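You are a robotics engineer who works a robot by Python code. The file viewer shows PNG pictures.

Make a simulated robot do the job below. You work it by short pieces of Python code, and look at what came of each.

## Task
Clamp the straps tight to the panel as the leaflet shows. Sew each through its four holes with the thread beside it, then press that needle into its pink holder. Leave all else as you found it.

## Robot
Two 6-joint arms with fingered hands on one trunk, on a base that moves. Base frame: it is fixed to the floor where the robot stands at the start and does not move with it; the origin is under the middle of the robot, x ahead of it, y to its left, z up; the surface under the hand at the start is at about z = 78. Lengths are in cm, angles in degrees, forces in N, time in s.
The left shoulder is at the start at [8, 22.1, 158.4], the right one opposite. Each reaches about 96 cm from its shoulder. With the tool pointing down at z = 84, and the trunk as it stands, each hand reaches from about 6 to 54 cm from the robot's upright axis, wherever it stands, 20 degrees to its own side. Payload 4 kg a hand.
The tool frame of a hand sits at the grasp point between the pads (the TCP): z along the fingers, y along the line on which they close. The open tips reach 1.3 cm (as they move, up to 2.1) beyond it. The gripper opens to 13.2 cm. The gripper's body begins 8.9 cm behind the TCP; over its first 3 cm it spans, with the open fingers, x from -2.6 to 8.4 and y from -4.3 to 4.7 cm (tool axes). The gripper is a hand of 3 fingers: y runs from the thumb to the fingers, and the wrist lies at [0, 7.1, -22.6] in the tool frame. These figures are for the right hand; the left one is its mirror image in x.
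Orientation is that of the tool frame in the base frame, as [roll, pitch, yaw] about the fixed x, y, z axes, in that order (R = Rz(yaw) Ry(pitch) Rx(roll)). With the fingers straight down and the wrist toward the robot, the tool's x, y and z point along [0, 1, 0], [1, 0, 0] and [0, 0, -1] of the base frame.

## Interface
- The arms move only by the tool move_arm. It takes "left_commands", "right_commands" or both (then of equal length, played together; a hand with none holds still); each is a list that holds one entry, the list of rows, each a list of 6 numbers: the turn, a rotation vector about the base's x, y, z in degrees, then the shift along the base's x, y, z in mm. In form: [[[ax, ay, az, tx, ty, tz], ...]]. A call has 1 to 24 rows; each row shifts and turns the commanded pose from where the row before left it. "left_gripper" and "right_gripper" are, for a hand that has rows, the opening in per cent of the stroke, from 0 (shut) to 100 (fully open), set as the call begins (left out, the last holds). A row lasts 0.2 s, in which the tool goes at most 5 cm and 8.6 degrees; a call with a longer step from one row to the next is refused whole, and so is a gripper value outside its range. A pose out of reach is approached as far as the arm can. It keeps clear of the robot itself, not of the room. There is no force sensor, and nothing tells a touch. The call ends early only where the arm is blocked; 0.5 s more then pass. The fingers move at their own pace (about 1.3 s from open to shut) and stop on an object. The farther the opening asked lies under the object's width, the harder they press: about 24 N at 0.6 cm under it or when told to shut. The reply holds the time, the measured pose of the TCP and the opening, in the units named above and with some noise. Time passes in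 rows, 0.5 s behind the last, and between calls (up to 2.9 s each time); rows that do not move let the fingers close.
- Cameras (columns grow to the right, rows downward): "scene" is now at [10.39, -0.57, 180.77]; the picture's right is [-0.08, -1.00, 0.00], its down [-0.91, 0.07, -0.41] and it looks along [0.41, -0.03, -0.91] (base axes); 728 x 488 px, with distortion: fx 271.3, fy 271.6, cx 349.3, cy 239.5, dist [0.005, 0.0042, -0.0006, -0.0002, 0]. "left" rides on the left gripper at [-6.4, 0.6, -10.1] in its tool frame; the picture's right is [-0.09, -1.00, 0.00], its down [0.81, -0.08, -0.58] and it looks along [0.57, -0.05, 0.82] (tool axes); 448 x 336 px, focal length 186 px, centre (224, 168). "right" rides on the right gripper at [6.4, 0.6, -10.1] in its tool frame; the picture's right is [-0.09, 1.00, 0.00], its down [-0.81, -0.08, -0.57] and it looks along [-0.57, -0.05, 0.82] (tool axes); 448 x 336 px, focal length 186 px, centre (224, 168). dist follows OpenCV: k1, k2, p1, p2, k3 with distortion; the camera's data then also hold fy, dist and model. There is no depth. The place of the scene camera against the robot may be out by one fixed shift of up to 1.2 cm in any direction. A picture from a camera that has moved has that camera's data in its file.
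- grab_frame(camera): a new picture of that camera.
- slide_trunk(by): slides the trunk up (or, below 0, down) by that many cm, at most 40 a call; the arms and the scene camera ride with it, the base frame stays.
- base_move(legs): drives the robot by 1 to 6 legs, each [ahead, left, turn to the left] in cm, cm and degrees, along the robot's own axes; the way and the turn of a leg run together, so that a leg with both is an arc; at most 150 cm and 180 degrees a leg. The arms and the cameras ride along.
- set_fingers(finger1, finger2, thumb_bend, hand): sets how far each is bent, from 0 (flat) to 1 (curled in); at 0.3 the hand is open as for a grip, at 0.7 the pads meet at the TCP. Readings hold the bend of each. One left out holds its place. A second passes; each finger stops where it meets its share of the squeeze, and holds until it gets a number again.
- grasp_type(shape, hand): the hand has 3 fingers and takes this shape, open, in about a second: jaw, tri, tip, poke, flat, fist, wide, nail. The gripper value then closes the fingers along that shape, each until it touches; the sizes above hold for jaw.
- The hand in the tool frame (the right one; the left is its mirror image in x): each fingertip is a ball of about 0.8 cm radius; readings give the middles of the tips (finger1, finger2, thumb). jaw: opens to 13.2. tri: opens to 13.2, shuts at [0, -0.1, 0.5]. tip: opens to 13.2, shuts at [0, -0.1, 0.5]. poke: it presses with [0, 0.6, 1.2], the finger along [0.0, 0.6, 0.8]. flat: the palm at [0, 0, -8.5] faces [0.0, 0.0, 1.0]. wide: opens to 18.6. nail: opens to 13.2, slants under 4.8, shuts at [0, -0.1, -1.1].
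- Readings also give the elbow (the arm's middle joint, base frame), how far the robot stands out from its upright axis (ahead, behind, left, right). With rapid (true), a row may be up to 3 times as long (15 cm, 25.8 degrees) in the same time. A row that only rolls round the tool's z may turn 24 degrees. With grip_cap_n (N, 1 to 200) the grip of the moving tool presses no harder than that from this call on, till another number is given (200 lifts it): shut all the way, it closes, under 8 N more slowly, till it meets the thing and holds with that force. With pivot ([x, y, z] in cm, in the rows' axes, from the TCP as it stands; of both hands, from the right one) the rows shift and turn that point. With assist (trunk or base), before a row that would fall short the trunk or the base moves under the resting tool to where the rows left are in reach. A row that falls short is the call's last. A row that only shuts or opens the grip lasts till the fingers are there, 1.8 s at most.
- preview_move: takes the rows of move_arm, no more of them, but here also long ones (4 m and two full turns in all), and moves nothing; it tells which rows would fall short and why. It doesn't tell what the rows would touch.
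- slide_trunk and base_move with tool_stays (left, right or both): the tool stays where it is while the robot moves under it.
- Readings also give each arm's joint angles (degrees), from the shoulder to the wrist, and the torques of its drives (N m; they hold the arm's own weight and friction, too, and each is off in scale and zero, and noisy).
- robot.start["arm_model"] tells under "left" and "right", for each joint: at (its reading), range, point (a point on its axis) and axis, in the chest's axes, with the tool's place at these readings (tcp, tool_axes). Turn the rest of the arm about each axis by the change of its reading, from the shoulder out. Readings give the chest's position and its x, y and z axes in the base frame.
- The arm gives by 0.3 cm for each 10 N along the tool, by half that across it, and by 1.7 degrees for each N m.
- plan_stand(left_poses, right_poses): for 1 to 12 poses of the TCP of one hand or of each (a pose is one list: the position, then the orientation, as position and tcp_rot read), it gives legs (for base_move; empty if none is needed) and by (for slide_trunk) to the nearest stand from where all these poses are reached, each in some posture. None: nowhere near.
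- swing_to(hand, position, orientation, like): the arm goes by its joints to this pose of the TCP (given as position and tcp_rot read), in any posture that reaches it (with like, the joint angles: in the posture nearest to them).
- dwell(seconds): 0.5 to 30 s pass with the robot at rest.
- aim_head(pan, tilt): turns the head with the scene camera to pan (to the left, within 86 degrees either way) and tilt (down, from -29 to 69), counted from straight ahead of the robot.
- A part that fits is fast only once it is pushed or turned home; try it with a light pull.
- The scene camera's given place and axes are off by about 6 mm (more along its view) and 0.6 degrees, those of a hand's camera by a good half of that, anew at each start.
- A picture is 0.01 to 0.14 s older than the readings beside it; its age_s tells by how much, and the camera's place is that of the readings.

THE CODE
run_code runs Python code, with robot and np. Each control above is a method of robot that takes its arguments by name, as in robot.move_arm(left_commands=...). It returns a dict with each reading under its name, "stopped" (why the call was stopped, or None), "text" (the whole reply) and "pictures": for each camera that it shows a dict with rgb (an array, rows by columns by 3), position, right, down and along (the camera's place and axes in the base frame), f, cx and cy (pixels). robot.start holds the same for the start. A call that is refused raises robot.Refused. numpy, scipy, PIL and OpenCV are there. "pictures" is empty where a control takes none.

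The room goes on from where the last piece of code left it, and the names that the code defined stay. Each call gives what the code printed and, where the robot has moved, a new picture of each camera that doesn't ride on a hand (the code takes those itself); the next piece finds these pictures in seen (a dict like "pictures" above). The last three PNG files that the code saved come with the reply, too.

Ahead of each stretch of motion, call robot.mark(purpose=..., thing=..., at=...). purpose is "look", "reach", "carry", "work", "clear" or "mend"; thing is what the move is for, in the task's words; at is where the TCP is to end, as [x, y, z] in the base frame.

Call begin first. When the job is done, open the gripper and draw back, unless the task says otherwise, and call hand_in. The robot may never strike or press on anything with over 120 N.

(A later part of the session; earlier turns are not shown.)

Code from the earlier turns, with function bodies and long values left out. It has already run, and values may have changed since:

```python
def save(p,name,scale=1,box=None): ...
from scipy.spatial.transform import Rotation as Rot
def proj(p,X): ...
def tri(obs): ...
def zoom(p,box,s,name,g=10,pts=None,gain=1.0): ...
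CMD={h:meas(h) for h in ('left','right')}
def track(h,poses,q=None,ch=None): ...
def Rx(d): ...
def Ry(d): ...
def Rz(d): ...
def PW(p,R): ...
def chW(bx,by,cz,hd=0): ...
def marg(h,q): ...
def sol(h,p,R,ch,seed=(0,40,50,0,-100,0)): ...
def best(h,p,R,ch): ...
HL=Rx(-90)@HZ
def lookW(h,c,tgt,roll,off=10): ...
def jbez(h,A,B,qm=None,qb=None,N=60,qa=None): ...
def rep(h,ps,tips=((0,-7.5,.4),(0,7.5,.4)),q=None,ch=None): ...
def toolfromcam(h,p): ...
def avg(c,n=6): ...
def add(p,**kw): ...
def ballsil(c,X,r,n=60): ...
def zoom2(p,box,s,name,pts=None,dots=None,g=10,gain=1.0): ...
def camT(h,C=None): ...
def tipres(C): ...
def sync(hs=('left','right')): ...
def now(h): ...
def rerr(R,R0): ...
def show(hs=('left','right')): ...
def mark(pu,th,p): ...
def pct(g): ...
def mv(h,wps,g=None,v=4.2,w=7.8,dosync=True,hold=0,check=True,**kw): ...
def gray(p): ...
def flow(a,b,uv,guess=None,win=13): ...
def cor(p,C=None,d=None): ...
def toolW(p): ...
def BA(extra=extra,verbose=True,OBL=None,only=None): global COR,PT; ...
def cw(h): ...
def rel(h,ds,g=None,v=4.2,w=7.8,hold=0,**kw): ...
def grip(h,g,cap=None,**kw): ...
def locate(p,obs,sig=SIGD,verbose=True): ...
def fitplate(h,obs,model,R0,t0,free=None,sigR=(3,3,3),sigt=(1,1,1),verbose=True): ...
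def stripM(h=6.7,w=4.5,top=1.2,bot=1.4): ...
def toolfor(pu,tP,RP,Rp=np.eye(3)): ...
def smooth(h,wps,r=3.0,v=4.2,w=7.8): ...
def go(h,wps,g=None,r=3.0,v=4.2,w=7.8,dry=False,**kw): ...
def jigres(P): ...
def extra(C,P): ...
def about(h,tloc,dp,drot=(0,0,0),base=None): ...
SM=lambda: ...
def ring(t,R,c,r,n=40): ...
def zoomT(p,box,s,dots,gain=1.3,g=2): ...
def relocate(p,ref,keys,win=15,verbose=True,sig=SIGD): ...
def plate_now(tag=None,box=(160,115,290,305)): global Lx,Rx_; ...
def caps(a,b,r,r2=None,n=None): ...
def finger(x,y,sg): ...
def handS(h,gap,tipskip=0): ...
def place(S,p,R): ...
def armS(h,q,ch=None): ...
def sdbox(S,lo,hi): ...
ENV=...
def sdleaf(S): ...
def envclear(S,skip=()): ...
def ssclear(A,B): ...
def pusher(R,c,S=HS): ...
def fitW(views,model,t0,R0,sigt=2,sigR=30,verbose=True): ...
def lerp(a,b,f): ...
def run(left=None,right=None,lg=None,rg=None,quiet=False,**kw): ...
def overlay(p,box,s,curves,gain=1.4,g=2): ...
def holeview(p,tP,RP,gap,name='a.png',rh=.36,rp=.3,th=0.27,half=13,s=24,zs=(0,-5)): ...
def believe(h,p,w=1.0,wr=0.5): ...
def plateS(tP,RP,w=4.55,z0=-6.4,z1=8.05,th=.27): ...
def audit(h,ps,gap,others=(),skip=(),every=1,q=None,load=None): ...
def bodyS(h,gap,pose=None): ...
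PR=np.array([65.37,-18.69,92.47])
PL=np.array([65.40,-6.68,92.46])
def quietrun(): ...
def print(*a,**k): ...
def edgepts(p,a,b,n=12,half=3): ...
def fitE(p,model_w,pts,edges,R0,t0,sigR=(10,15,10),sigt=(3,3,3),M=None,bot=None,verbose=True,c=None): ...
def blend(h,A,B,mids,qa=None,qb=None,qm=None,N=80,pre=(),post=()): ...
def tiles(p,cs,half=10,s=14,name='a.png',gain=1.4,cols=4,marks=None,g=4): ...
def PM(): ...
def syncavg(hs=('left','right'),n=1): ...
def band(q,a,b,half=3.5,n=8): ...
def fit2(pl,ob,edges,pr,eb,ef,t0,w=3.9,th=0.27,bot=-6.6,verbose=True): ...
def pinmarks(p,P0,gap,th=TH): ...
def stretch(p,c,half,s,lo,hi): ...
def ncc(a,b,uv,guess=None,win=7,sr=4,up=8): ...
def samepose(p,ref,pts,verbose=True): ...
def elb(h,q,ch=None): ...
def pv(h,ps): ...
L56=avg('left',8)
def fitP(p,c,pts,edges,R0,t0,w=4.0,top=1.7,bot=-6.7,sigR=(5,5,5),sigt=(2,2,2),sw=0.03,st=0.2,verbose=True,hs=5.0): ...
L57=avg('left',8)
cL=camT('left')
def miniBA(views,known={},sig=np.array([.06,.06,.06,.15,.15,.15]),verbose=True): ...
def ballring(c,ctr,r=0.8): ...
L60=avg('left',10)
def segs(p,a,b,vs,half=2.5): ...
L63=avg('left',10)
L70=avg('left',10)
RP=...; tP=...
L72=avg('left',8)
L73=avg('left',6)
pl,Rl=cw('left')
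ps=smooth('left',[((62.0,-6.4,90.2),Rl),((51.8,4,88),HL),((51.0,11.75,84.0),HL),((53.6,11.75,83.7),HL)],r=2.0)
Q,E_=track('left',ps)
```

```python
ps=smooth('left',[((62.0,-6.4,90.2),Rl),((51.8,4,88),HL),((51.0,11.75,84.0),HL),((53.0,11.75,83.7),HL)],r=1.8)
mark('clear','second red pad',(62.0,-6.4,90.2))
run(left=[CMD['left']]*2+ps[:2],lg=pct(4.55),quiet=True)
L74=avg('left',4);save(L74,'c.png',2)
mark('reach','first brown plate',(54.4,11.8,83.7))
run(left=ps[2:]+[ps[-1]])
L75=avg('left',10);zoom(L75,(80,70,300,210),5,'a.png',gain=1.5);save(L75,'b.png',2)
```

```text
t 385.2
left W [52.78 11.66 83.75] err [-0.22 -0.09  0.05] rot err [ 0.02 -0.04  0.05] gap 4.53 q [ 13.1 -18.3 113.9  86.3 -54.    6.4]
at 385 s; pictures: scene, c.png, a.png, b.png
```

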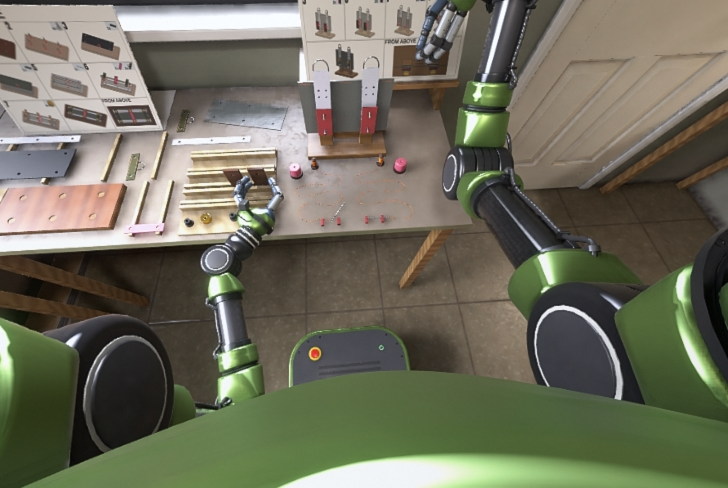

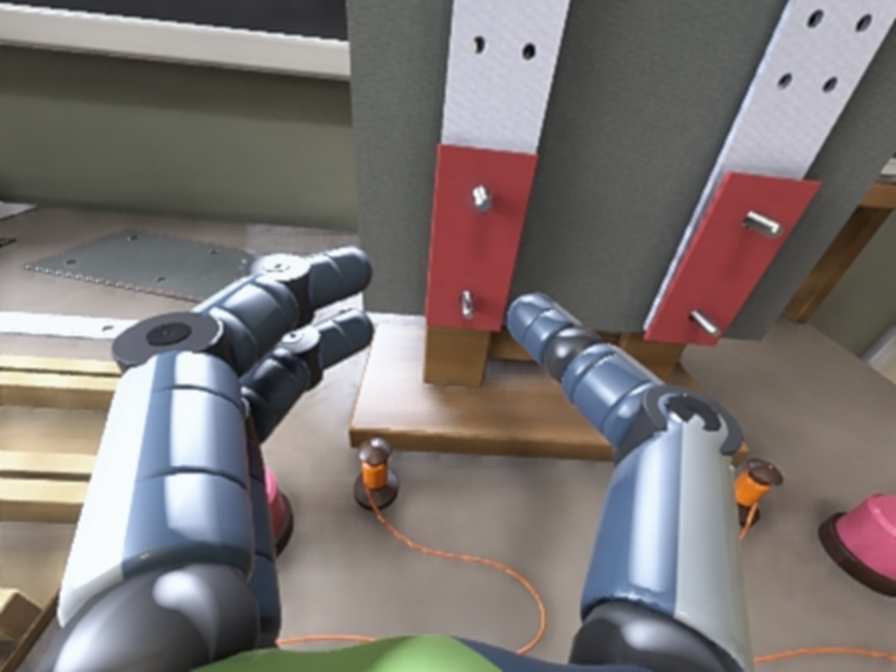

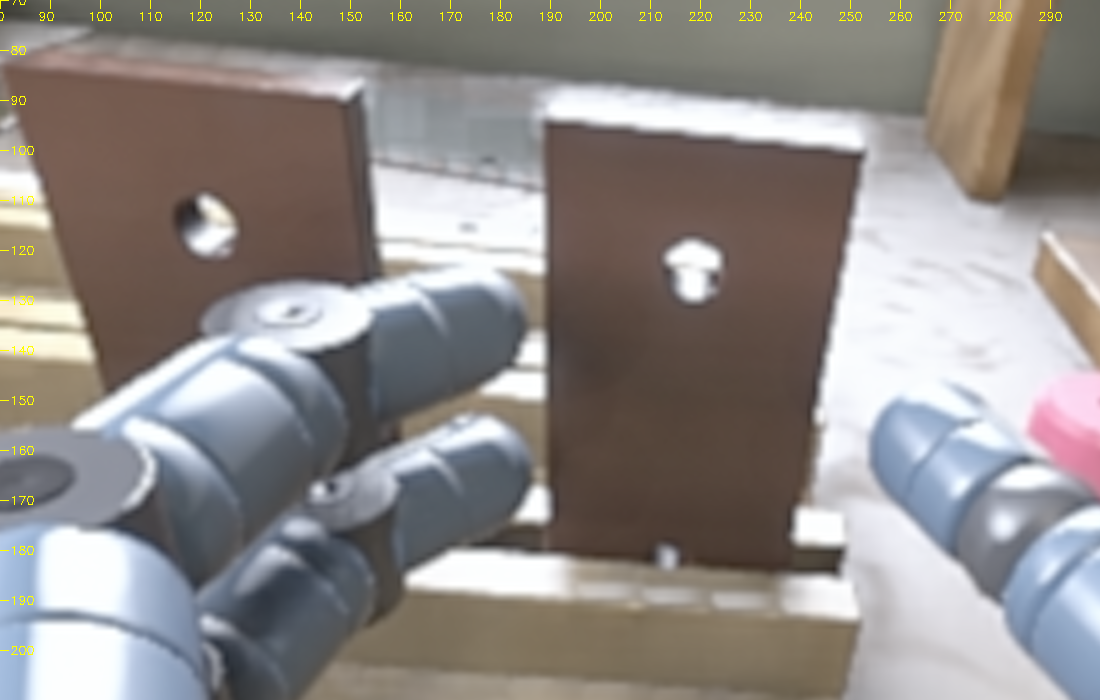

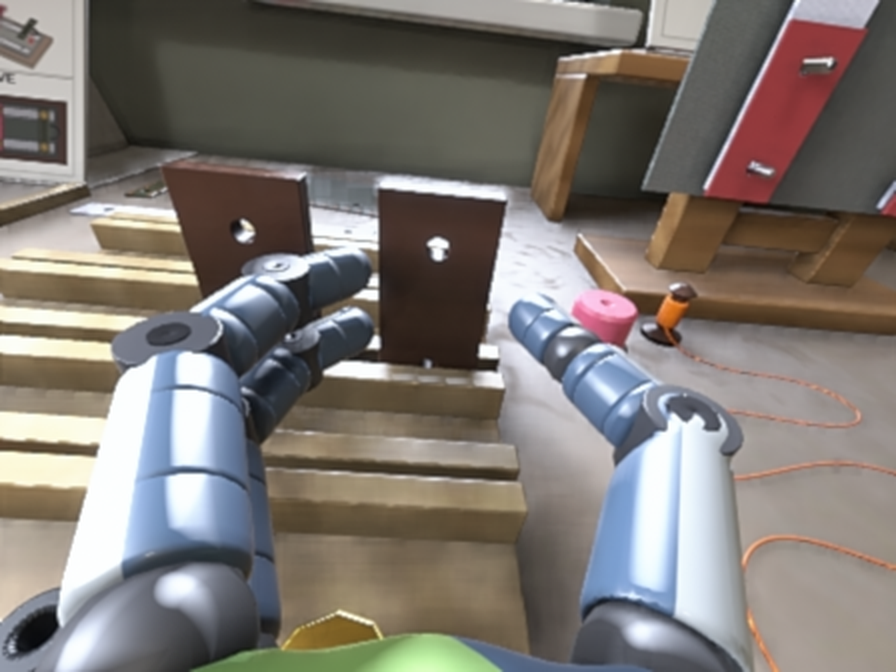

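```python
p=L75
E={'L':segs(p,(189.0,95),(190.1,178),[(97,104),(126,134),(153,164)]),'R':segs(p,(252.6,101),(238.2,182),[(103,120),(125,150),(158,168)]),'T':edgepts(p,(193,94.6),(249,100),half=1.5)}
tP,RP=fitP(p,cL,{'u':(218.5,124.0)},E,HL.T,np.array([-1.7,0,1.6]),w=3.93,top=1.77,sw=0.02,st=0.05,sigR=(5,2,2))
print([(tP+RP@[0.3,0,z]).round(2) for z in (0,-1.8)])
t,R=toolW(p);print(t,t+R@tP)
print(tri([(cor(L75),218.5,124.0),(cor(L60),365.3,120.1),(cor(L56),328.3,168.0)]),tri([(cor(L75),121.3,115.0),(cor(L60),294.3,112.5),(cor(L57),297.7,107)]))
```

```text
u [-1.82  0.21  1.44] rot(roll,pitch,twist) [-0.61  3.33 -1.67] w,bot,top 3.9434796446162403 -6.7 1.7226928523760625 sd [0.05 0.01 0.12 0.23 1.15 1.44] res [0.5 0.4] 0.72
[array([-1.8 ,  0.21,  1.73]), array([-0.  ,  0.19,  1.63])]
[52.79 11.66 83.73] [54.23 11.88 85.55]
(array([54.51, 11.88, 85.47]), [[0.0, -0.4], [-0.1, 0.2], [0.0, 0.1]]) (array([54.52, 18.27, 85.5 ]), [[-0.1, -0.7], [-0.1, 0.2], [0.1, 0.3]])
at 385 s; pictures: none, as the robot has not moved
```

```python
pl,Rl=cw('left')
mv('left',[(pl+[1.3,0.07,0],Ry(1.5)@Rl)],v=0.7,dosync=False)
r=grip('left',0,cap=10);show(['left'])
assert 3.55<r['left_finger_gap']<4.05
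mark('carry','first brown plate',(66.7,-6.7,90.6))
rel('left',[(0.05,0,2.6)],v=1.1)
L76=avg('left',10);zoom(L76,(160,80,300,230),6,'a.png',gain=1.6);
```

```text
t 389.0
left W [54.3  11.8  83.83] err [-0.   -0.02  0.13] rot err [ 0.06 -0.08  0.11] gap 4.53 q [ 12.6 -16.3 113.3  83.8 -53.8  10. ]
t 390.1 gap 3.64 [[-1.21, 2.56, 0.58], [1.14, 2.63, 0.5], [-0.01, -2.55, 0.4]] [0.59, 0.59, 0.59]
left W [54.28 11.8  83.82] err [-0.02 -0.02  0.12] rot err [ 0.08 -0.05  0.12] gap 3.64 q [ 12.6 -16.3 113.3  83.8 -53.8  10. ]
t 391.4
left W [54.36 11.68 86.33] err [ 0.01 -0.14  0.03] rot err [ 0.1  -0.04  0.08] gap 3.64 q [ 12.5 -16.  117.3  80.6 -54.3  15.4]
at 392 s; pictures: scene, a.png
```

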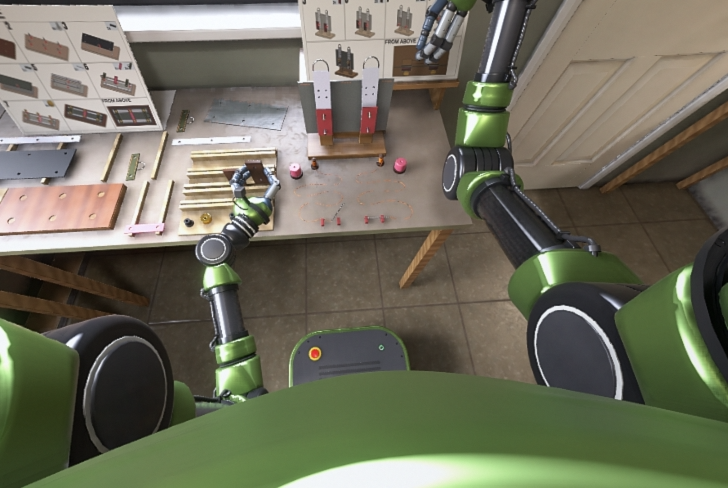

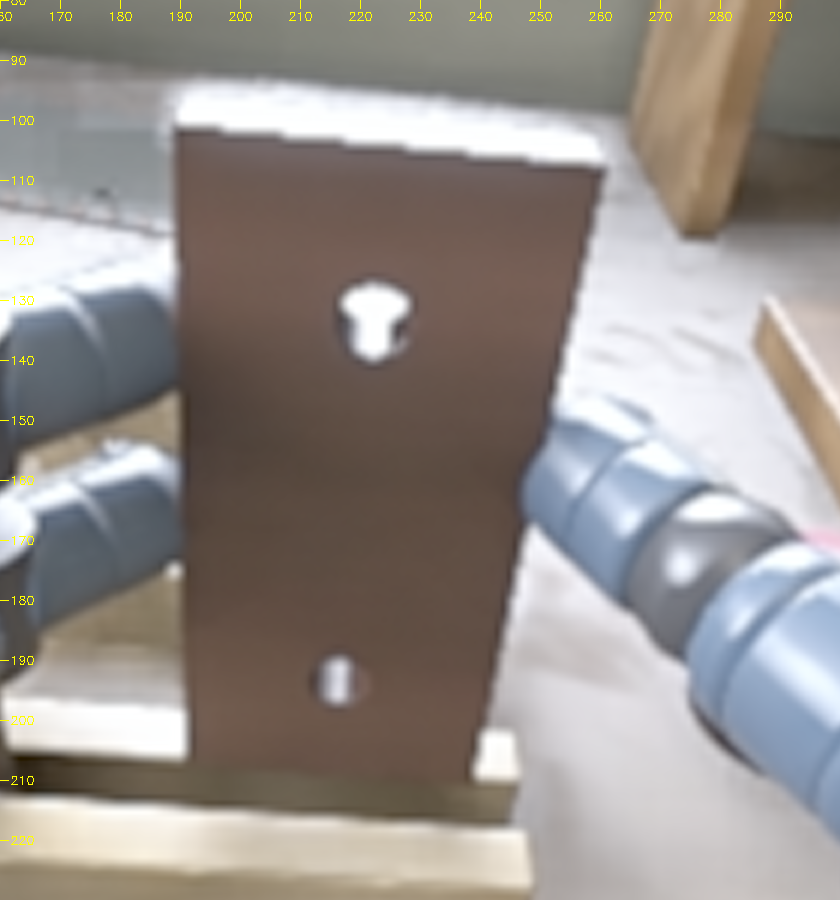

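```python
ENV['brown']=((54.2,16.2,78),(55.3,20.3,87.4))
p=L76
E={'L':segs(p,(188.8,102),(191.3,207),[(103,112),(148,152),(180,194)]),'R':segs(p,(261,109),(238.5,210),[(110,120),(176,186),(188,199)]),'T':edgepts(p,(193,101.6),(257,108),half=1.5)}
tP,RP=fitP(p,cL,{'u':(222.4,133.8),'l':(216.6,193.6)},E,HL.T,np.array([-1.7,0,0.2]),w=3.93,top=1.77,bot=-6.8,sw=0.03,st=0.05,sigR=(5,2,2))
TB=0.62
tg=toolfor(PL+[-0.8-TB,0,0],tP,RP)
ps=smooth('left',[((54.6,9.5,89.8),HL),((61.3,-5.3,90.7),tg[1]),tg],r=3,v=3.5)
audit('left',ps,3.7,load=plateS(tP,RP,4,-6.8,1.8,.6),every=1)
run(left=ps+[ps[-1]]*2)
L77=avg('left',10);save(L77,'b.png',2.5)
c=cor(L77);ks=['sRc','sRd','RuT','RlT','JFL','JFR']
cs=[proj(c,PT[k]) for k in ks];print(np.round(cs,1))
tiles(L77,cs+[(222,134),(217,194)],half=10,s=16,marks=[(cs,(0,255,0))],gain=1.3);
```

```text
u [-1.81 -0.04  0.01] rot(roll,pitch,twist) [-0.07 -1.82 -0.18] w,bot,top 3.9286503904770846 -6.8 1.7654955378764643 sd [0.05 0.01 0.11 0.13 0.59 1.  ] res [-0.2  0.  -0.4 -0.1] 0.19
[54.4 10.9 87.7] [ 11. -15. 118.  79. -53.  18.]  env 0.7 brown [] load 2.2 rails []
[55.1  8.5 89.7] [  6. -15. 121.  75. -49.  22.]  env 2.8 brown [] load 4.2 rails []
[56.4  5.6 90. ] [ -0. -13. 120.  70. -44.  26.]  env 4.9 brown [] load 3.8 holdL []
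[57.7  2.6 90.2] [ -6. -10. 118.  65. -39.  31.]  env 6.8 holdL [] load 3.8 holdL []
[59.1 -0.4 90.4] [-11.  -8. 116.  59. -35.  36.]  env 6.2 pinLu [] load 3.8 bobL []
[60.4 -3.4 90.6] [-15.  -4. 114.  53. -32.  42.]  env 4.0 pinLu [] load 3.8 bobL []
[62.5 -5.9 90.7] [-18.  -0. 110.  49. -30.  46.]  env 2.5 pinLu [] load 2.3 pinLl []
[63.9 -6.6 90.7] [-19.   2. 107.  49. -30.  46.]  env 1.8 stackL [] load 0.8 pinLu []
t 396.7
left W [63.9  -6.65 90.71] err [-0.01 -0.01  0.05] rot err [0.23 0.17 0.23] gap 3.64 q [-19.3   1.5 108.1  47.1 -29.4  47.3]
[[404.1  50.7]
 [430.9  53.7]
 [396.1 140.2]
 [357.8 191.8]
 [154.  238.7]
 [375.7 251.6]]
at 397 s; pictures: scene, b.png, a.png
```

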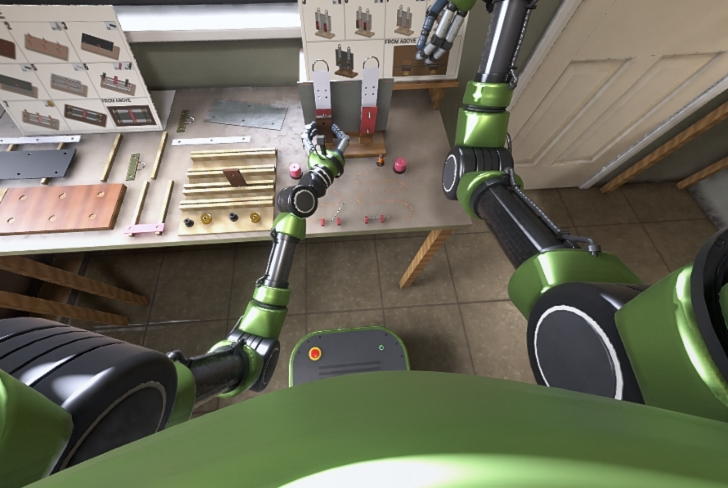

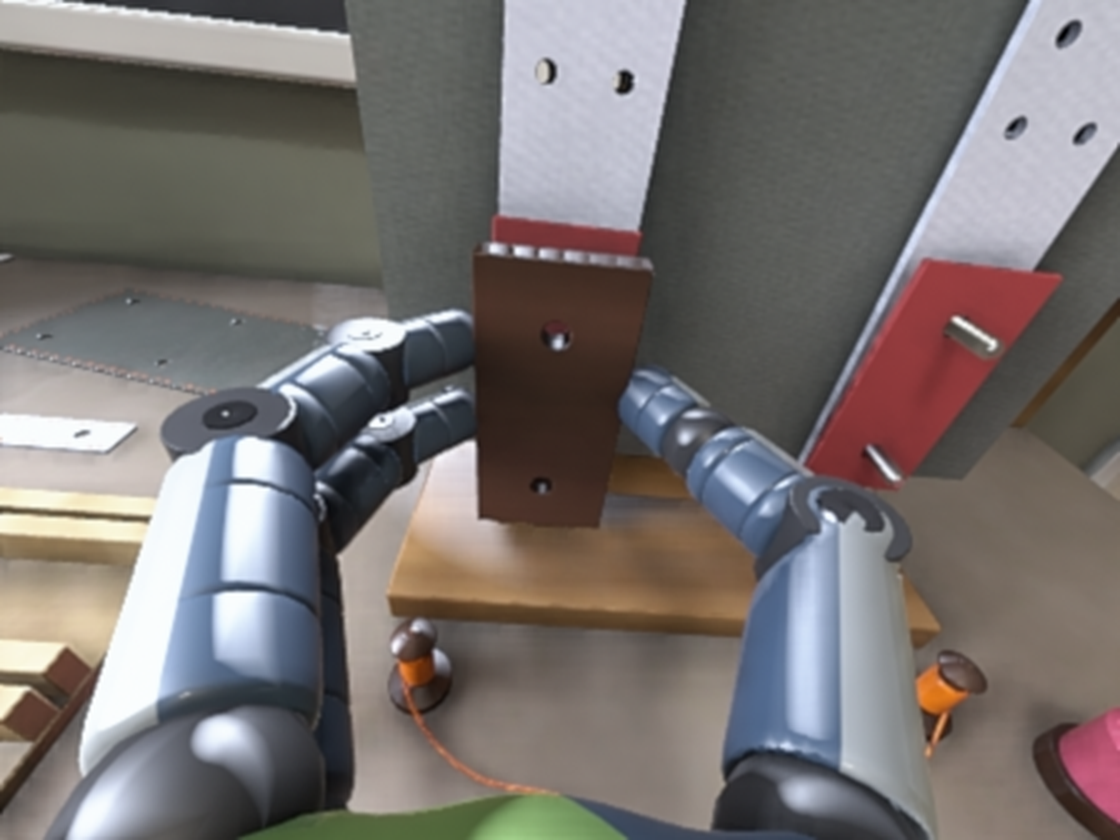

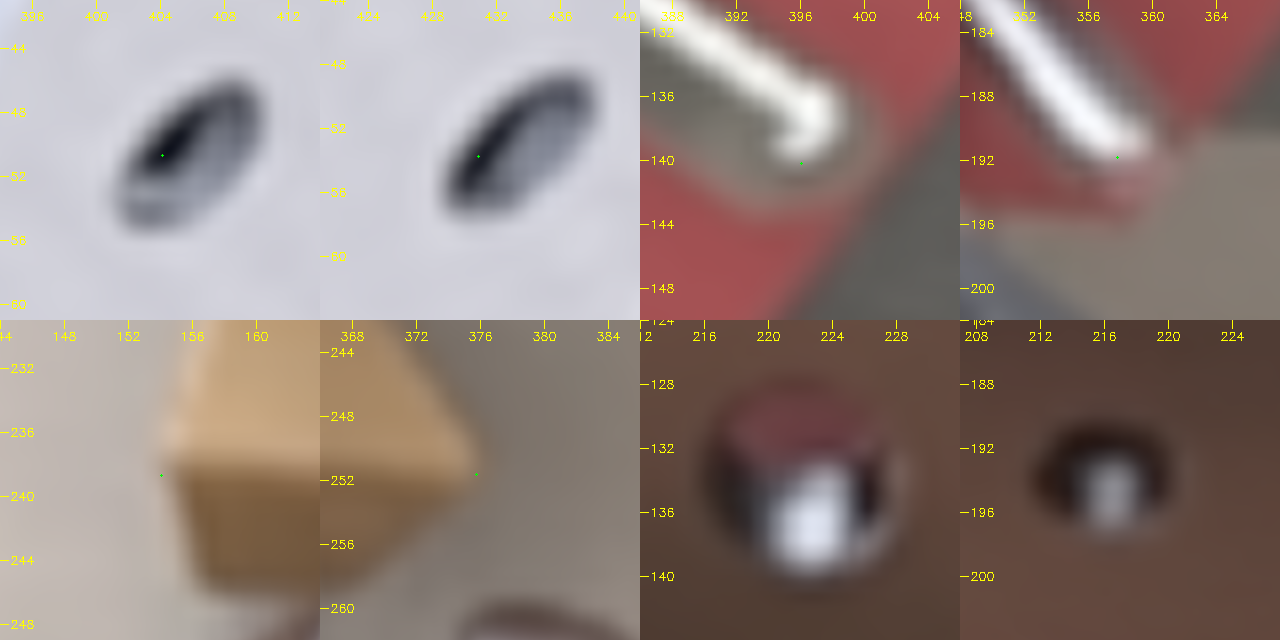

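```python
def reloc(p,ref,ks,thr=.85,verbose=True,sr=4):
    p['d']=np.zeros(6)
    f=ncc(ref,p,[proj(cor(ref),PT[k]) for k in ks],[proj(cor(p),PT[k]) for k in ks],sr=sr)
    if verbose: print(f[:,2])
    locate(p,{k:tuple(x[:2]) for k,x in zip(ks,f) if x[2]>thr},verbose=verbose)
KL=['sRc','RuT','RlT','JFR','JFL']
p=L77;reloc(p,L70,KL)
E={'L':edgepts(p,(189.2,104),(189.7,122)),'R':edgepts(p,(260.7,110),(253.5,144)),'B':edgepts(p,(195,207.8),(236,210.4))}
tP,RP=fitP(p,cL,{'u':(222.3,133.9),'l':(216.4,193.9)},E,HL.T,np.array([-1.8,0,0.05]),w=3.93,top=1.77,bot=-6.8,sw=0.03,st=0.05,sigR=(5,2,2))
t,R=toolW(p);print(t,cw('left')[0],rerr(R,cw('left')[1]),'hole',t+R@tP-PL,Rot.from_matrix(R@RP).as_euler('zyx',degrees=True))
believe('left',p)
tg=toolfor(PL+[-0.2-TB,0.03,-0.01],tP,RP)
mv('left',[tg],v=0.5,w=1,dosync=False,hold=2)
L78=avg('left',12)
holeview(L78,tP,RP,0.2,'a.png',th=TB)
reloc(L78,L70,KL);t,R=toolW(L78);print('hole',t+R@tP-PL,t+R@(tP+RP@[0,0,-5])-PL)
```

```text
[0.97 0.99 0.98 0.99 1.  ]
locate [ 0.    0.04 -0.07 -0.12  0.1   0.06] res px [-0.3 -0.1 -0.   0.2 -0.1  0.2  0.3 -0.1  0.   0.1]
u [-1.8  -0.04  0.  ] rot(roll,pitch,twist) [-0.01 -1.58 -0.87] w,bot,top 3.9379283655638693 -6.7887132152406355 1.77 sd [0.07 0.01 0.13 0.22 0.73 0.78] res [ 0.5  0.   0.3 -0.1] 0.79
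[63.9  -6.6  90.64] [63.91 -6.64 90.66] [0.11 0.28 0.27] hole [-1.44  0.03 -0.02] [-0.43  0.51  0.16]
t 400.8
left W [64.62 -6.6  90.68] err [0.09 0.01 0.03] rot err [ 0.25 -0.    0.06] gap 3.63 q [-19.3   2.4 106.8  47.5 -28.6  46.5]
[0.99 0.98 0.97 0.98 1.  ]
locate [-0.04  0.03 -0.03 -0.11  0.09 -0.05] res px [-0.2 -0.3 -0.2  0.2  0.3  0.5  0.2 -0.   0.1 -0.1]
hole [-0.77  0.04 -0.01] [-0.78  0.05 -5.01]
at 401 s; pictures: scene, a.png
```

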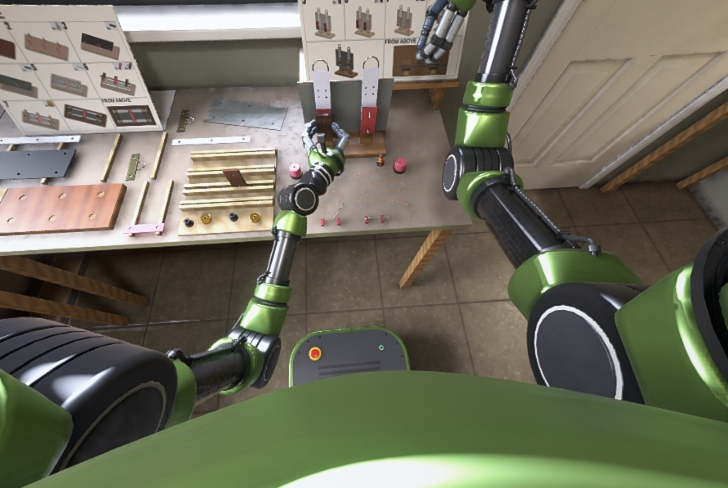

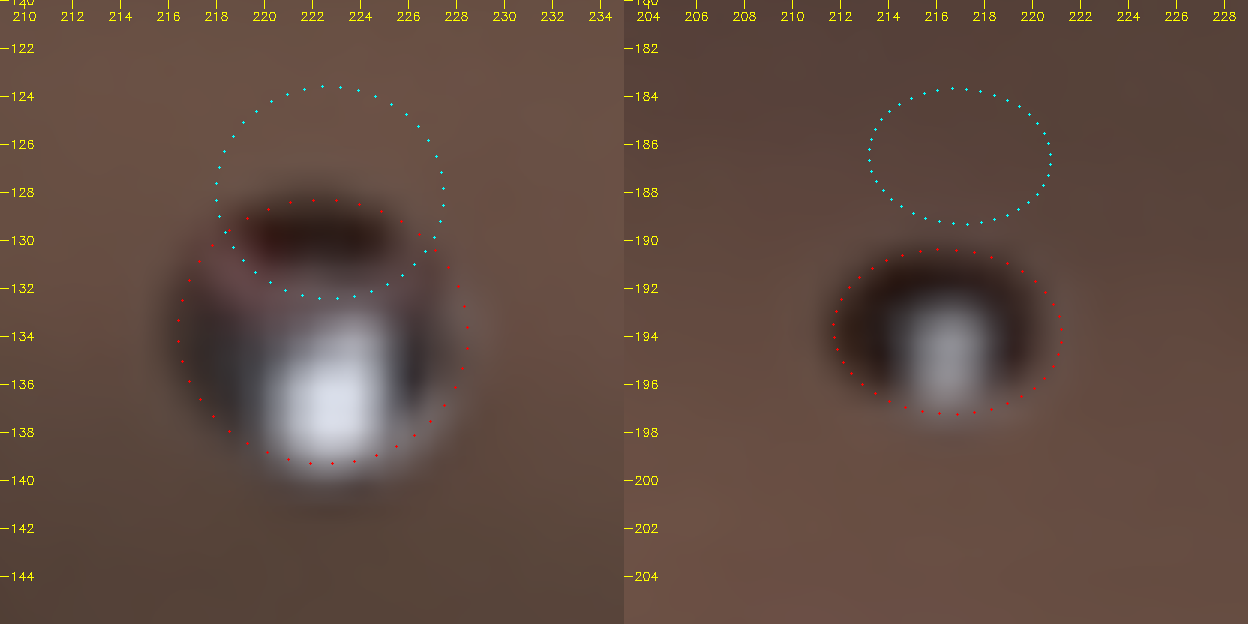

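```python
pl,Rl=cw('left')
run(left=[PW(pl+d,Rl) for d in ([0.15,0,0.015],[0.4,0,0.015],[0.7,0,0.015])])
L79=avg('left',8)
holeview(L79,tP,RP,-0.5,'a.png',th=TB);
```

```text
t 404.9
left W [65.22 -6.72 90.73] err [-0.01 -0.11  0.07] rot err [ 0.12 -0.11  0.03] gap 3.63 q [-19.    3.3 105.8  48.  -28.7  46. ]
at 405 s; pictures: scene, a.png
```

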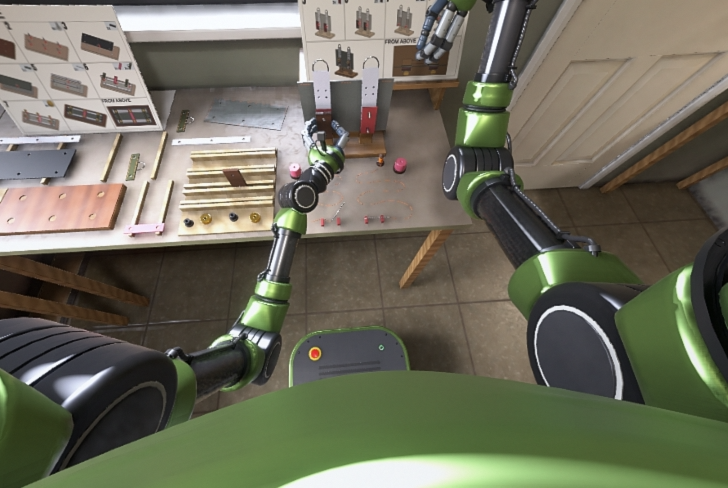

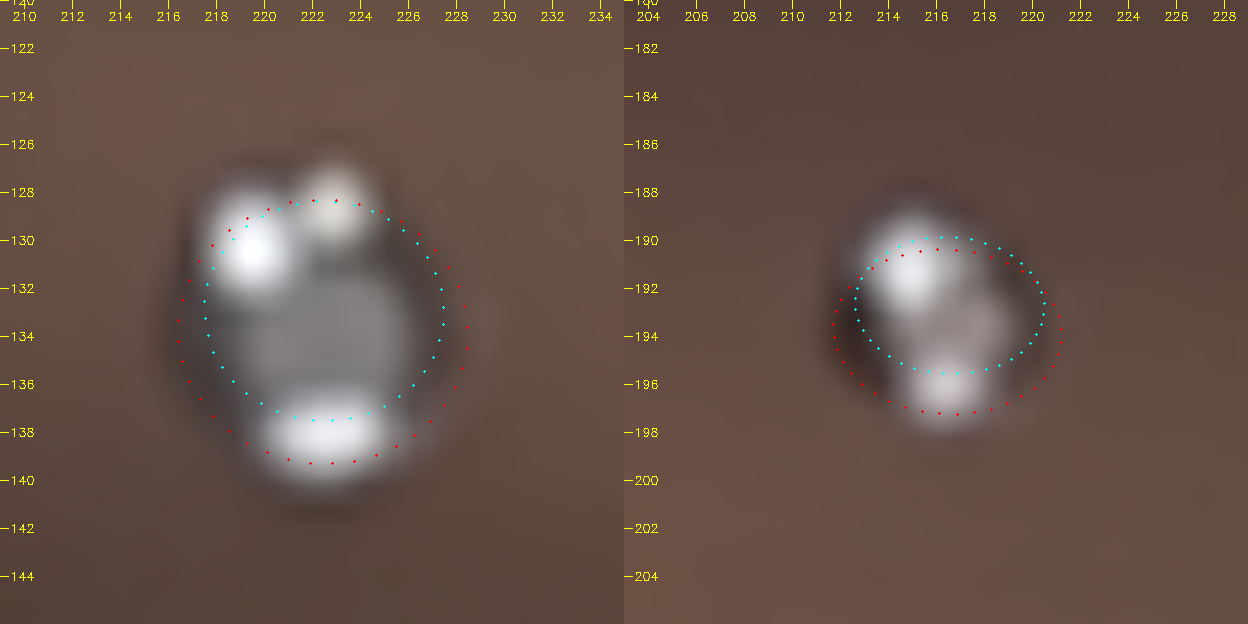

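```python
rel('left',[(1.6,0,0)],v=0.45)
L80=avg('left',6);save(L80,'a.png',2);R80=avg('right',6);save(R80,'b.png',2)
```

```text
t 409.3
left W [66.7  -6.83 90.81] err [-0.13 -0.23  0.15] rot err [ 0.19 -0.19  0.09] gap 3.32 q [-18.4   5.5 103.1  49.5 -28.9  44.5]
at 410 s; pictures: scene, a.png, b.png
```

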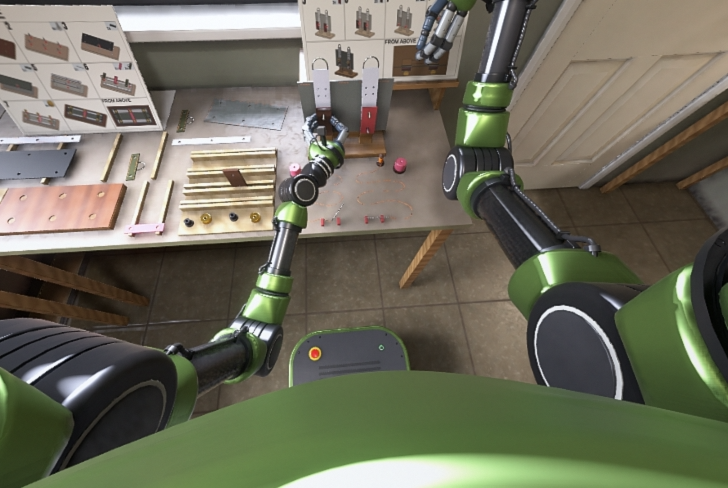

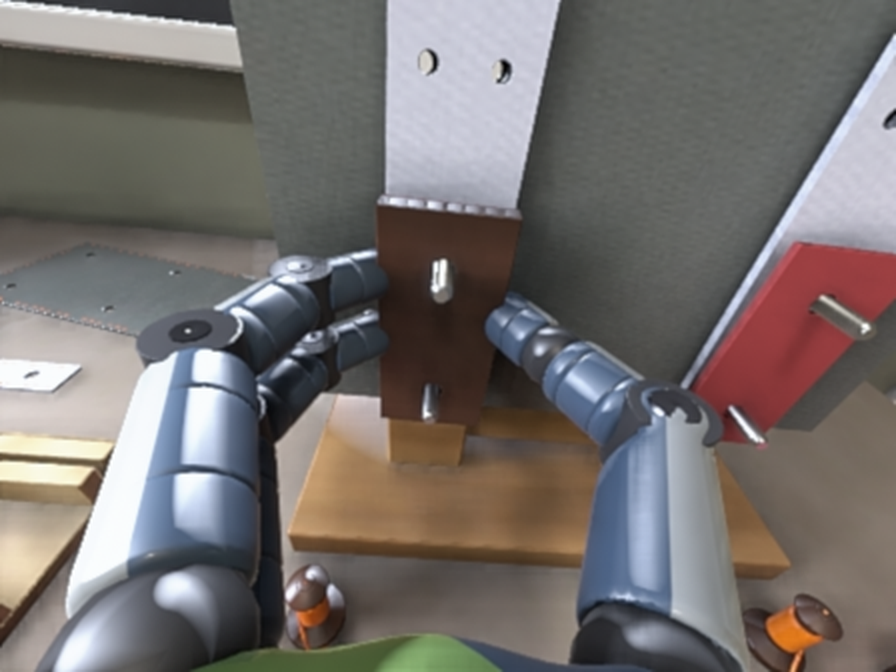

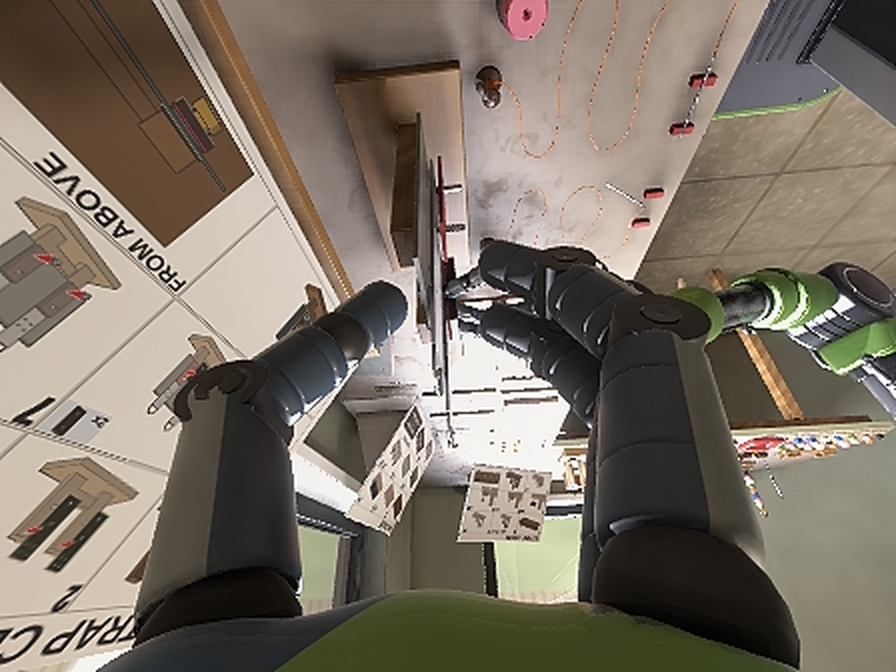

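```python
pl,Rl=cw('left')
ps=smooth('left',[((62.0,-6.4,90.6),Rl),((52.2,4,89),HL),((51.0,13,86.5),HL),((50.8,18.2,84.0),HL),((54.15,18.2,83.7),HL)],r=2.0)
Q,E_=track('left',ps);print([elb('left',q).tolist() for q in Q])
audit('left',ps,4.9,every=1)
mark('clear','first brown plate',(62.0,-6.4,90.6))
run(left=[CMD['left']]*2+ps[:2],lg=pct(4.9),quiet=True)
L81=avg('left',4);save(L81,'c.png',2)
mark('reach','second brown plate',(54.15,18.2,83.7))
run(left=ps[2:]+[ps[-1]])
L82=avg('left',10);zoom(L82,(160,80,300,230),6,'a.png',gain=1.6);
```

```text
[[12.7, 20.4, -37.2], [8.9, 21.6, -37.6], [5.4, 22.7, -37.6], [1.9, 23.1, -37.3], [-1.3, 22.8, -36.7], [-2.4, 21.5, -36.4], [-2.2, 20.0, -36.4], [-1.0, 18.9, -36.6], [1.4, 19.3, -37.1], [3.0, 20.3, -37.4]]
[64.8 -6.5 90.6] [-19.   3. 105.  48. -29.  46.]  env 1.1 stackL [] 
[61.  -5.3 90.4] [-19.  -3. 112.  48. -29.  46.]  env 3.7 pinLu [] 
[58.2 -2.4 90. ] [-15.  -8. 116.  56. -31.  39.]  env 6.3 pinLl [] 
[55.4  0.6 89.5] [-11. -14. 120.  63. -34.  31.]  env 6.4 holdL [] 
[52.7  3.6 89. ] [ -5. -19. 123.  71. -38.  23.]  env 6.2 rails [] 
[51.7  7.4 88. ] [  4. -21. 122.  78. -46.  17.]  env 4.7 brown [] 
[51.2 11.3 87. ] [ 13. -21. 120.  83. -54.  12.]  env 2.2 brown [] 
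[50.9 15.1 85.5] [ 21. -19. 117.  86. -62.   9.]  env 2.0 brown [] 
[52.1 18.2 83.9] [ 26. -16. 112.  87. -67.   7.]  env 1.1 rails [] 
[54.1 18.2 83.7] [ 24. -13. 109.  87. -65.   7.]  env 0.4 brown [] 
t 414.6
left W [54.01 18.   83.74] err [-0.14 -0.2   0.04] rot err [0.23 0.09 0.07] gap 4.97 q [ 24.8 -13.2 109.9  87.1 -65.7   7. ]
at 415 s; pictures: scene, c.png, a.png
```

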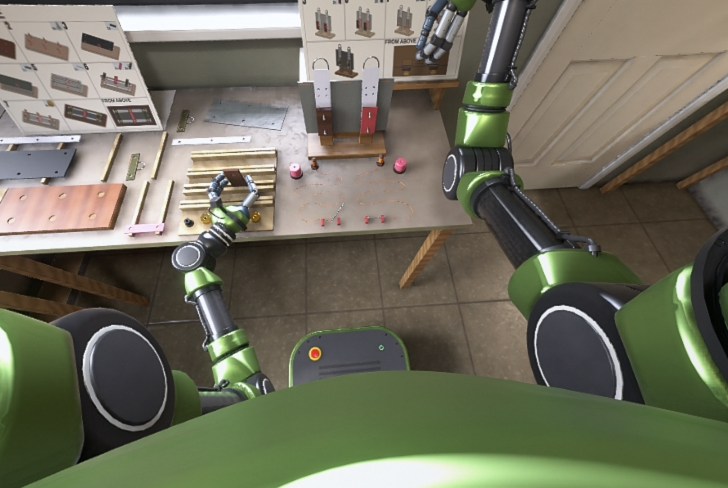

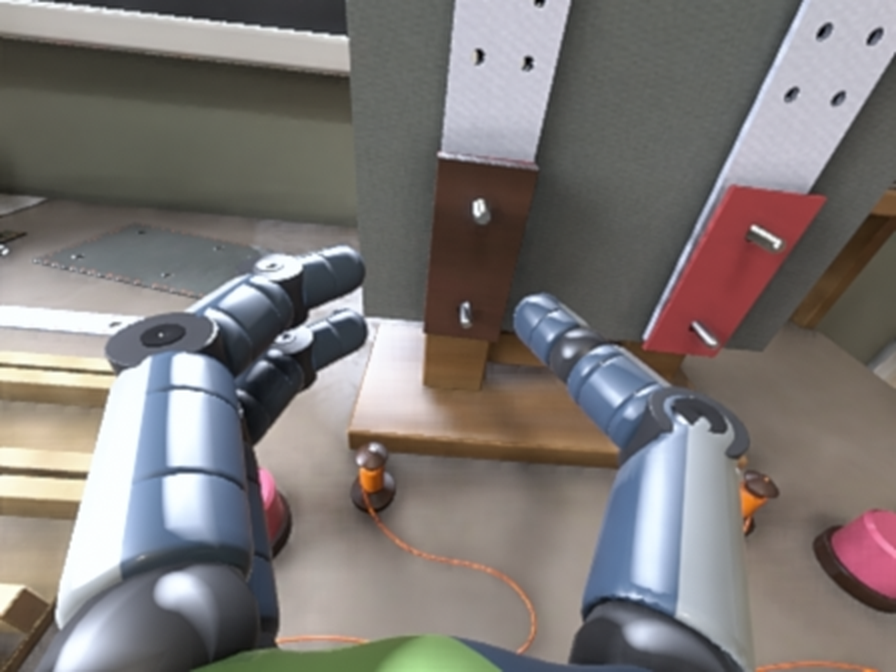

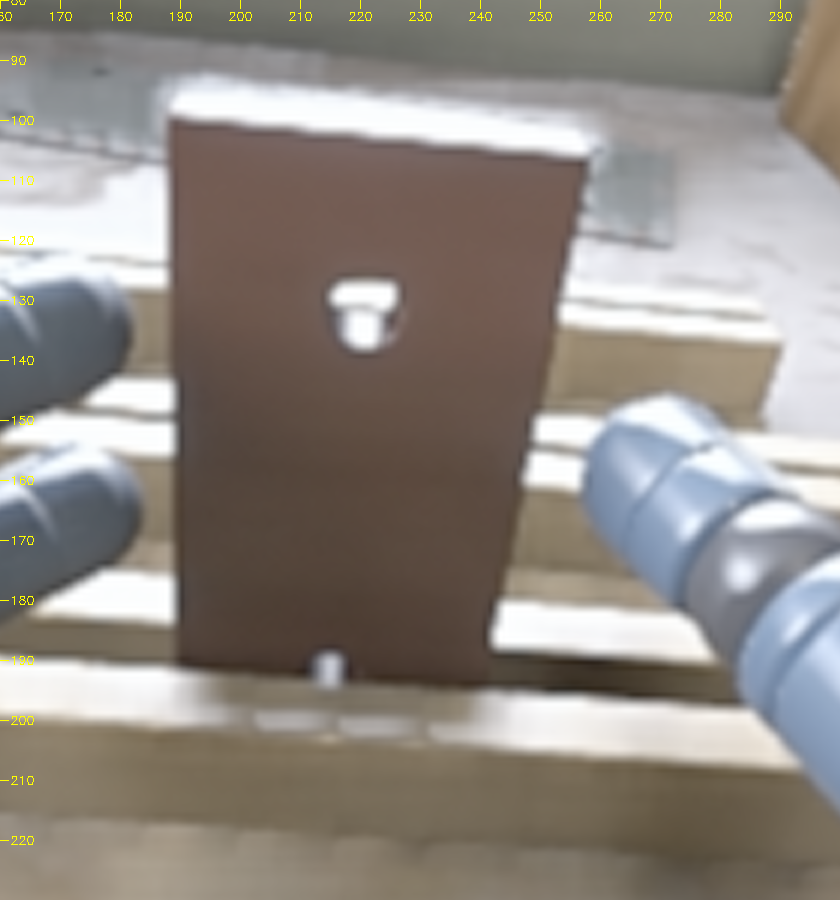

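```python
pl,Rl=cw('left')
r=run(left=[PW(pl+[0,0.08,0],Rl)],lg=0,grip_cap_n=10,quiet=True)
if r['left_finger_gap']>4.0: r=grip('left',0,cap=10)
print(r['left_finger_gap'],r['left_fingertips'])
assert 3.55<r['left_finger_gap']<3.95
del ENV['brown']
mark('carry','second brown plate',(66.7,-18.7,90.6))
pl,Rl=cw('left')
ps=smooth('left',[(pl+[0,0,4.2],Rl),((54.5,13,90.3),HL),((61.8,-14,90.6),HL),((63.7,-18.62,90.6),HL)],r=1.8,v=3.5)
Q,E_=track('left',ps);print([elb('left',q).tolist() for q in Q][:6])
audit('left',ps,3.7,load=plateS(tP,RP,4,-6.8,1.8,.6),every=2)
run(left=ps+[ps[-1]]*2)
L83=avg('left',10);save(L83,'b.png',2.5)
tiles(L83,[(222,133),(217,193)],half=10,s=20,cols=2,gain=1.5);
```

```text
3.6 [[-1.14, 2.54, 0.43], [1.16, 2.54, 0.43], [-0.08, -2.55, 0.43]]
[[3.2, 20.3, -37.4], [3.1, 20.4, -37.4], [2.3, 20.6, -37.3], [2.0, 21.1, -37.3], [2.3, 21.8, -37.4], [3.0, 22.3, -37.4]]
[54.1 18.3 85.3] [ 25. -12. 112.  86. -66.  10.]  env 2.1 nuts [] load -0.1 rails []
[54.4 14.3 89.7] [ 17. -14. 120.  80. -60.  19.]  env 6.3 nuts [] load 4.2 rails []
[55.8  8.  90.4] [  5. -13. 121.  73. -48.  24.]  env 7.3 nuts [] load 4.6 holdL []
[57.6  1.7 90.4] [ -8. -10. 118.  65. -37.  31.]  env 7.0 holdL [] load 4.0 holdL []
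[59.3 -4.6 90.5] [-18.  -6. 114.  53. -29.  40.]  env 5.1 pinLu [] load 3.8 bobL []
[ 61.  -10.9  90.6] [-26.   0. 108.  40. -23.  53.]  env 3.4 pinLu [] load 4.3 pinLl []
[ 63.1 -17.1  90.6] [-33.   7.  99.  26. -19.  65.]  env 1.8 pinRu [] load 1.6 pinRl []
[ 63.7 -18.6  90.6] [-34.   9.  97.  23. -18.  68.]  env 2.0 pinRu [] load 1.0 pinRl []
t 422.8
left W [ 63.7  -18.78  90.61] err [-0.   -0.16  0.01] rot err [0.2  0.09 0.13] gap 3.59 q [-34.4   8.9  97.8  21.2 -17.7  69.5]
at 423 s; pictures: scene, b.png, a.png
```

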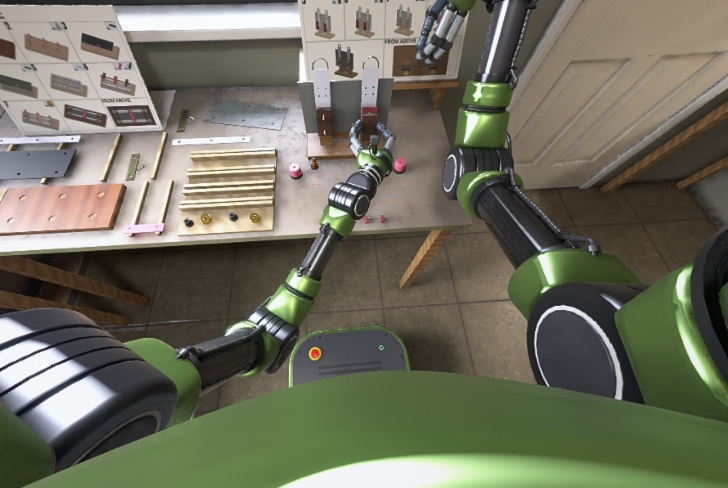

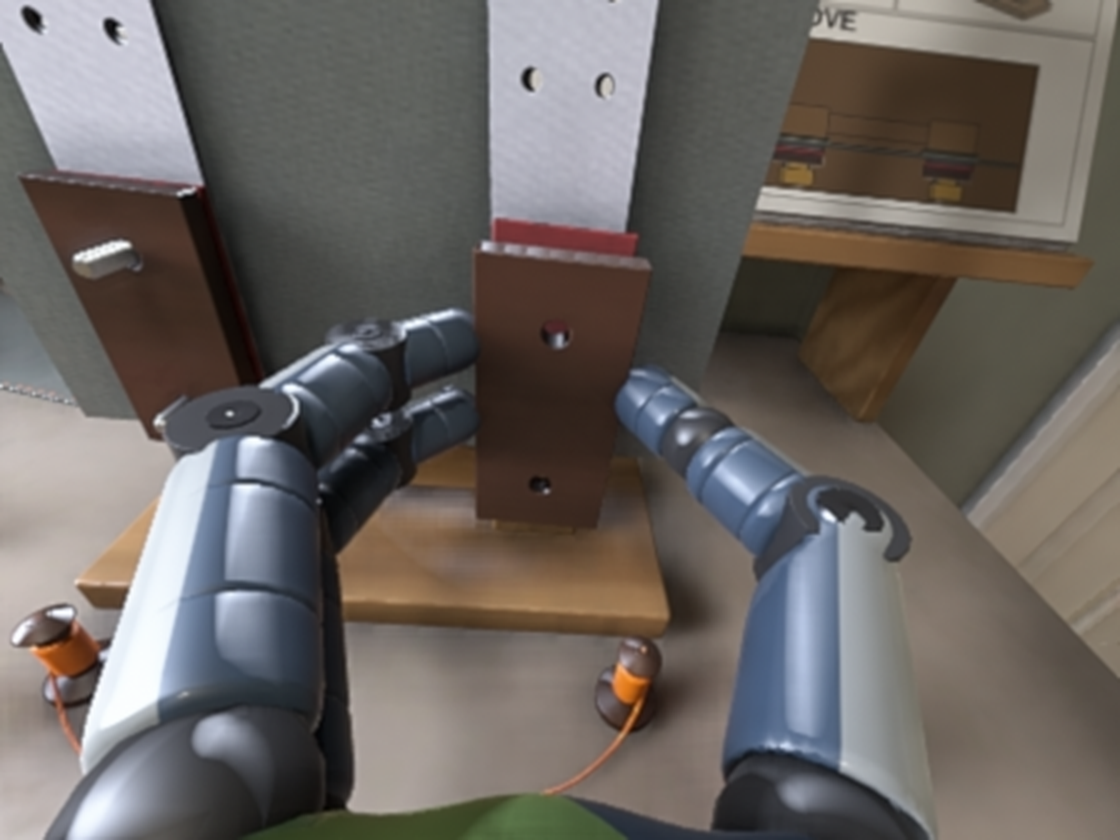

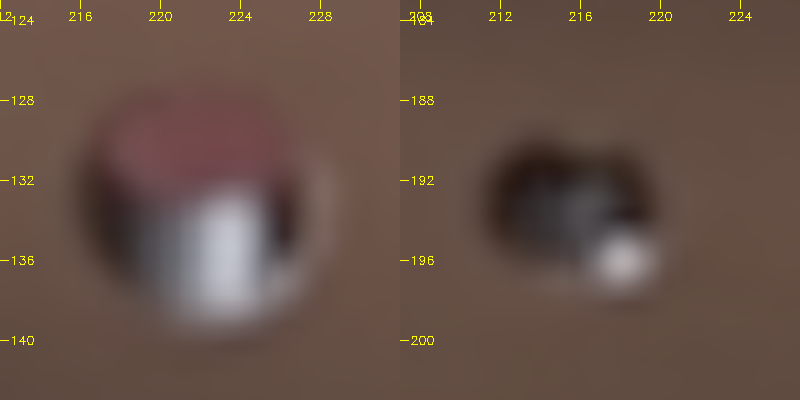

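```python
KR=['sRc','sRd','LuT','JFR','JFL']
p=L83;reloc(p,L63,KR,thr=.8)
E={'L':edgepts(p,(189.3,104),(189.6,122)),'R':edgepts(p,(260,110),(253,144)),'B':edgepts(p,(192,207.5),(236,210.6))}
tP,RP=fitP(p,cL,{'u':(222.1,133.5),'l':(215.9,193.7)},E,HL.T,np.array([-1.8,0,0.05]),w=3.93,top=1.77,bot=-6.8,sw=0.03,st=0.05,sigR=(5,2,2))
t,R=toolW(p);print(t,cw('left')[0],rerr(R,cw('left')[1]),'hole',t+R@tP-PR,Rot.from_matrix(R@RP).as_euler('zyx',degrees=True))
believe('left',p)
tg=toolfor(PR+[-0.22-TB,-0.01,0.0],tP,RP)
mv('left',[tg],v=0.5,w=1,dosync=False,hold=2)
L84=avg('left',12)
holeview(L84,tP,RP,0.2,'a.png',th=TB)
reloc(L84,L83,KR);t,R=toolW(L84);print('hole',t+R@tP-PR,t+R@(tP+RP@[0,0,-5])-PR)
```

```text
[0.57 0.32 0.73 0.98 0.99]
locate [ 0.03  0.02  0.02  0.06 -0.03 -0.05] res px [-0.1  0.   0.  -0.1]
u [-1.71 -0.02  0.25] rot(roll,pitch,twist) [ 0.16 -0.28 -1.62] w,bot,top 3.9218065383637275 -6.763276629602451 1.77 sd [0.07 0.01 0.13 0.23 0.76 0.75] res [-0.6  0.1  0.1 -0.7] 0.66
[ 63.73 -18.74  90.63] [ 63.7  -18.62  90.6 ] [0.26 0.05 0.08] hole [-1.38 -0.08 -0.13] [-1.54 -0.23  0.42]
t 426.7
left W [ 64.23 -18.52  90.77] err [-0.04  0.17  0.01] rot err [ 0.05 -0.16  0.13] gap 3.65 q [-34.8   9.8  96.9  15.2 -16.9  75.6]
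[0.99 0.98 0.99 0.98 0.99]
locate [-0.02 -0.13 -0.03  0.03 -0.04 -0.07] res px [ 0.1 -0.   0.2 -0.  -0.1  0.2 -0.1  0.1  0.1 -0.1]
hole [-0.9   0.05  0.  ] [-0.89  0.06 -5.  ]
at 427 s; pictures: scene, a.png
```

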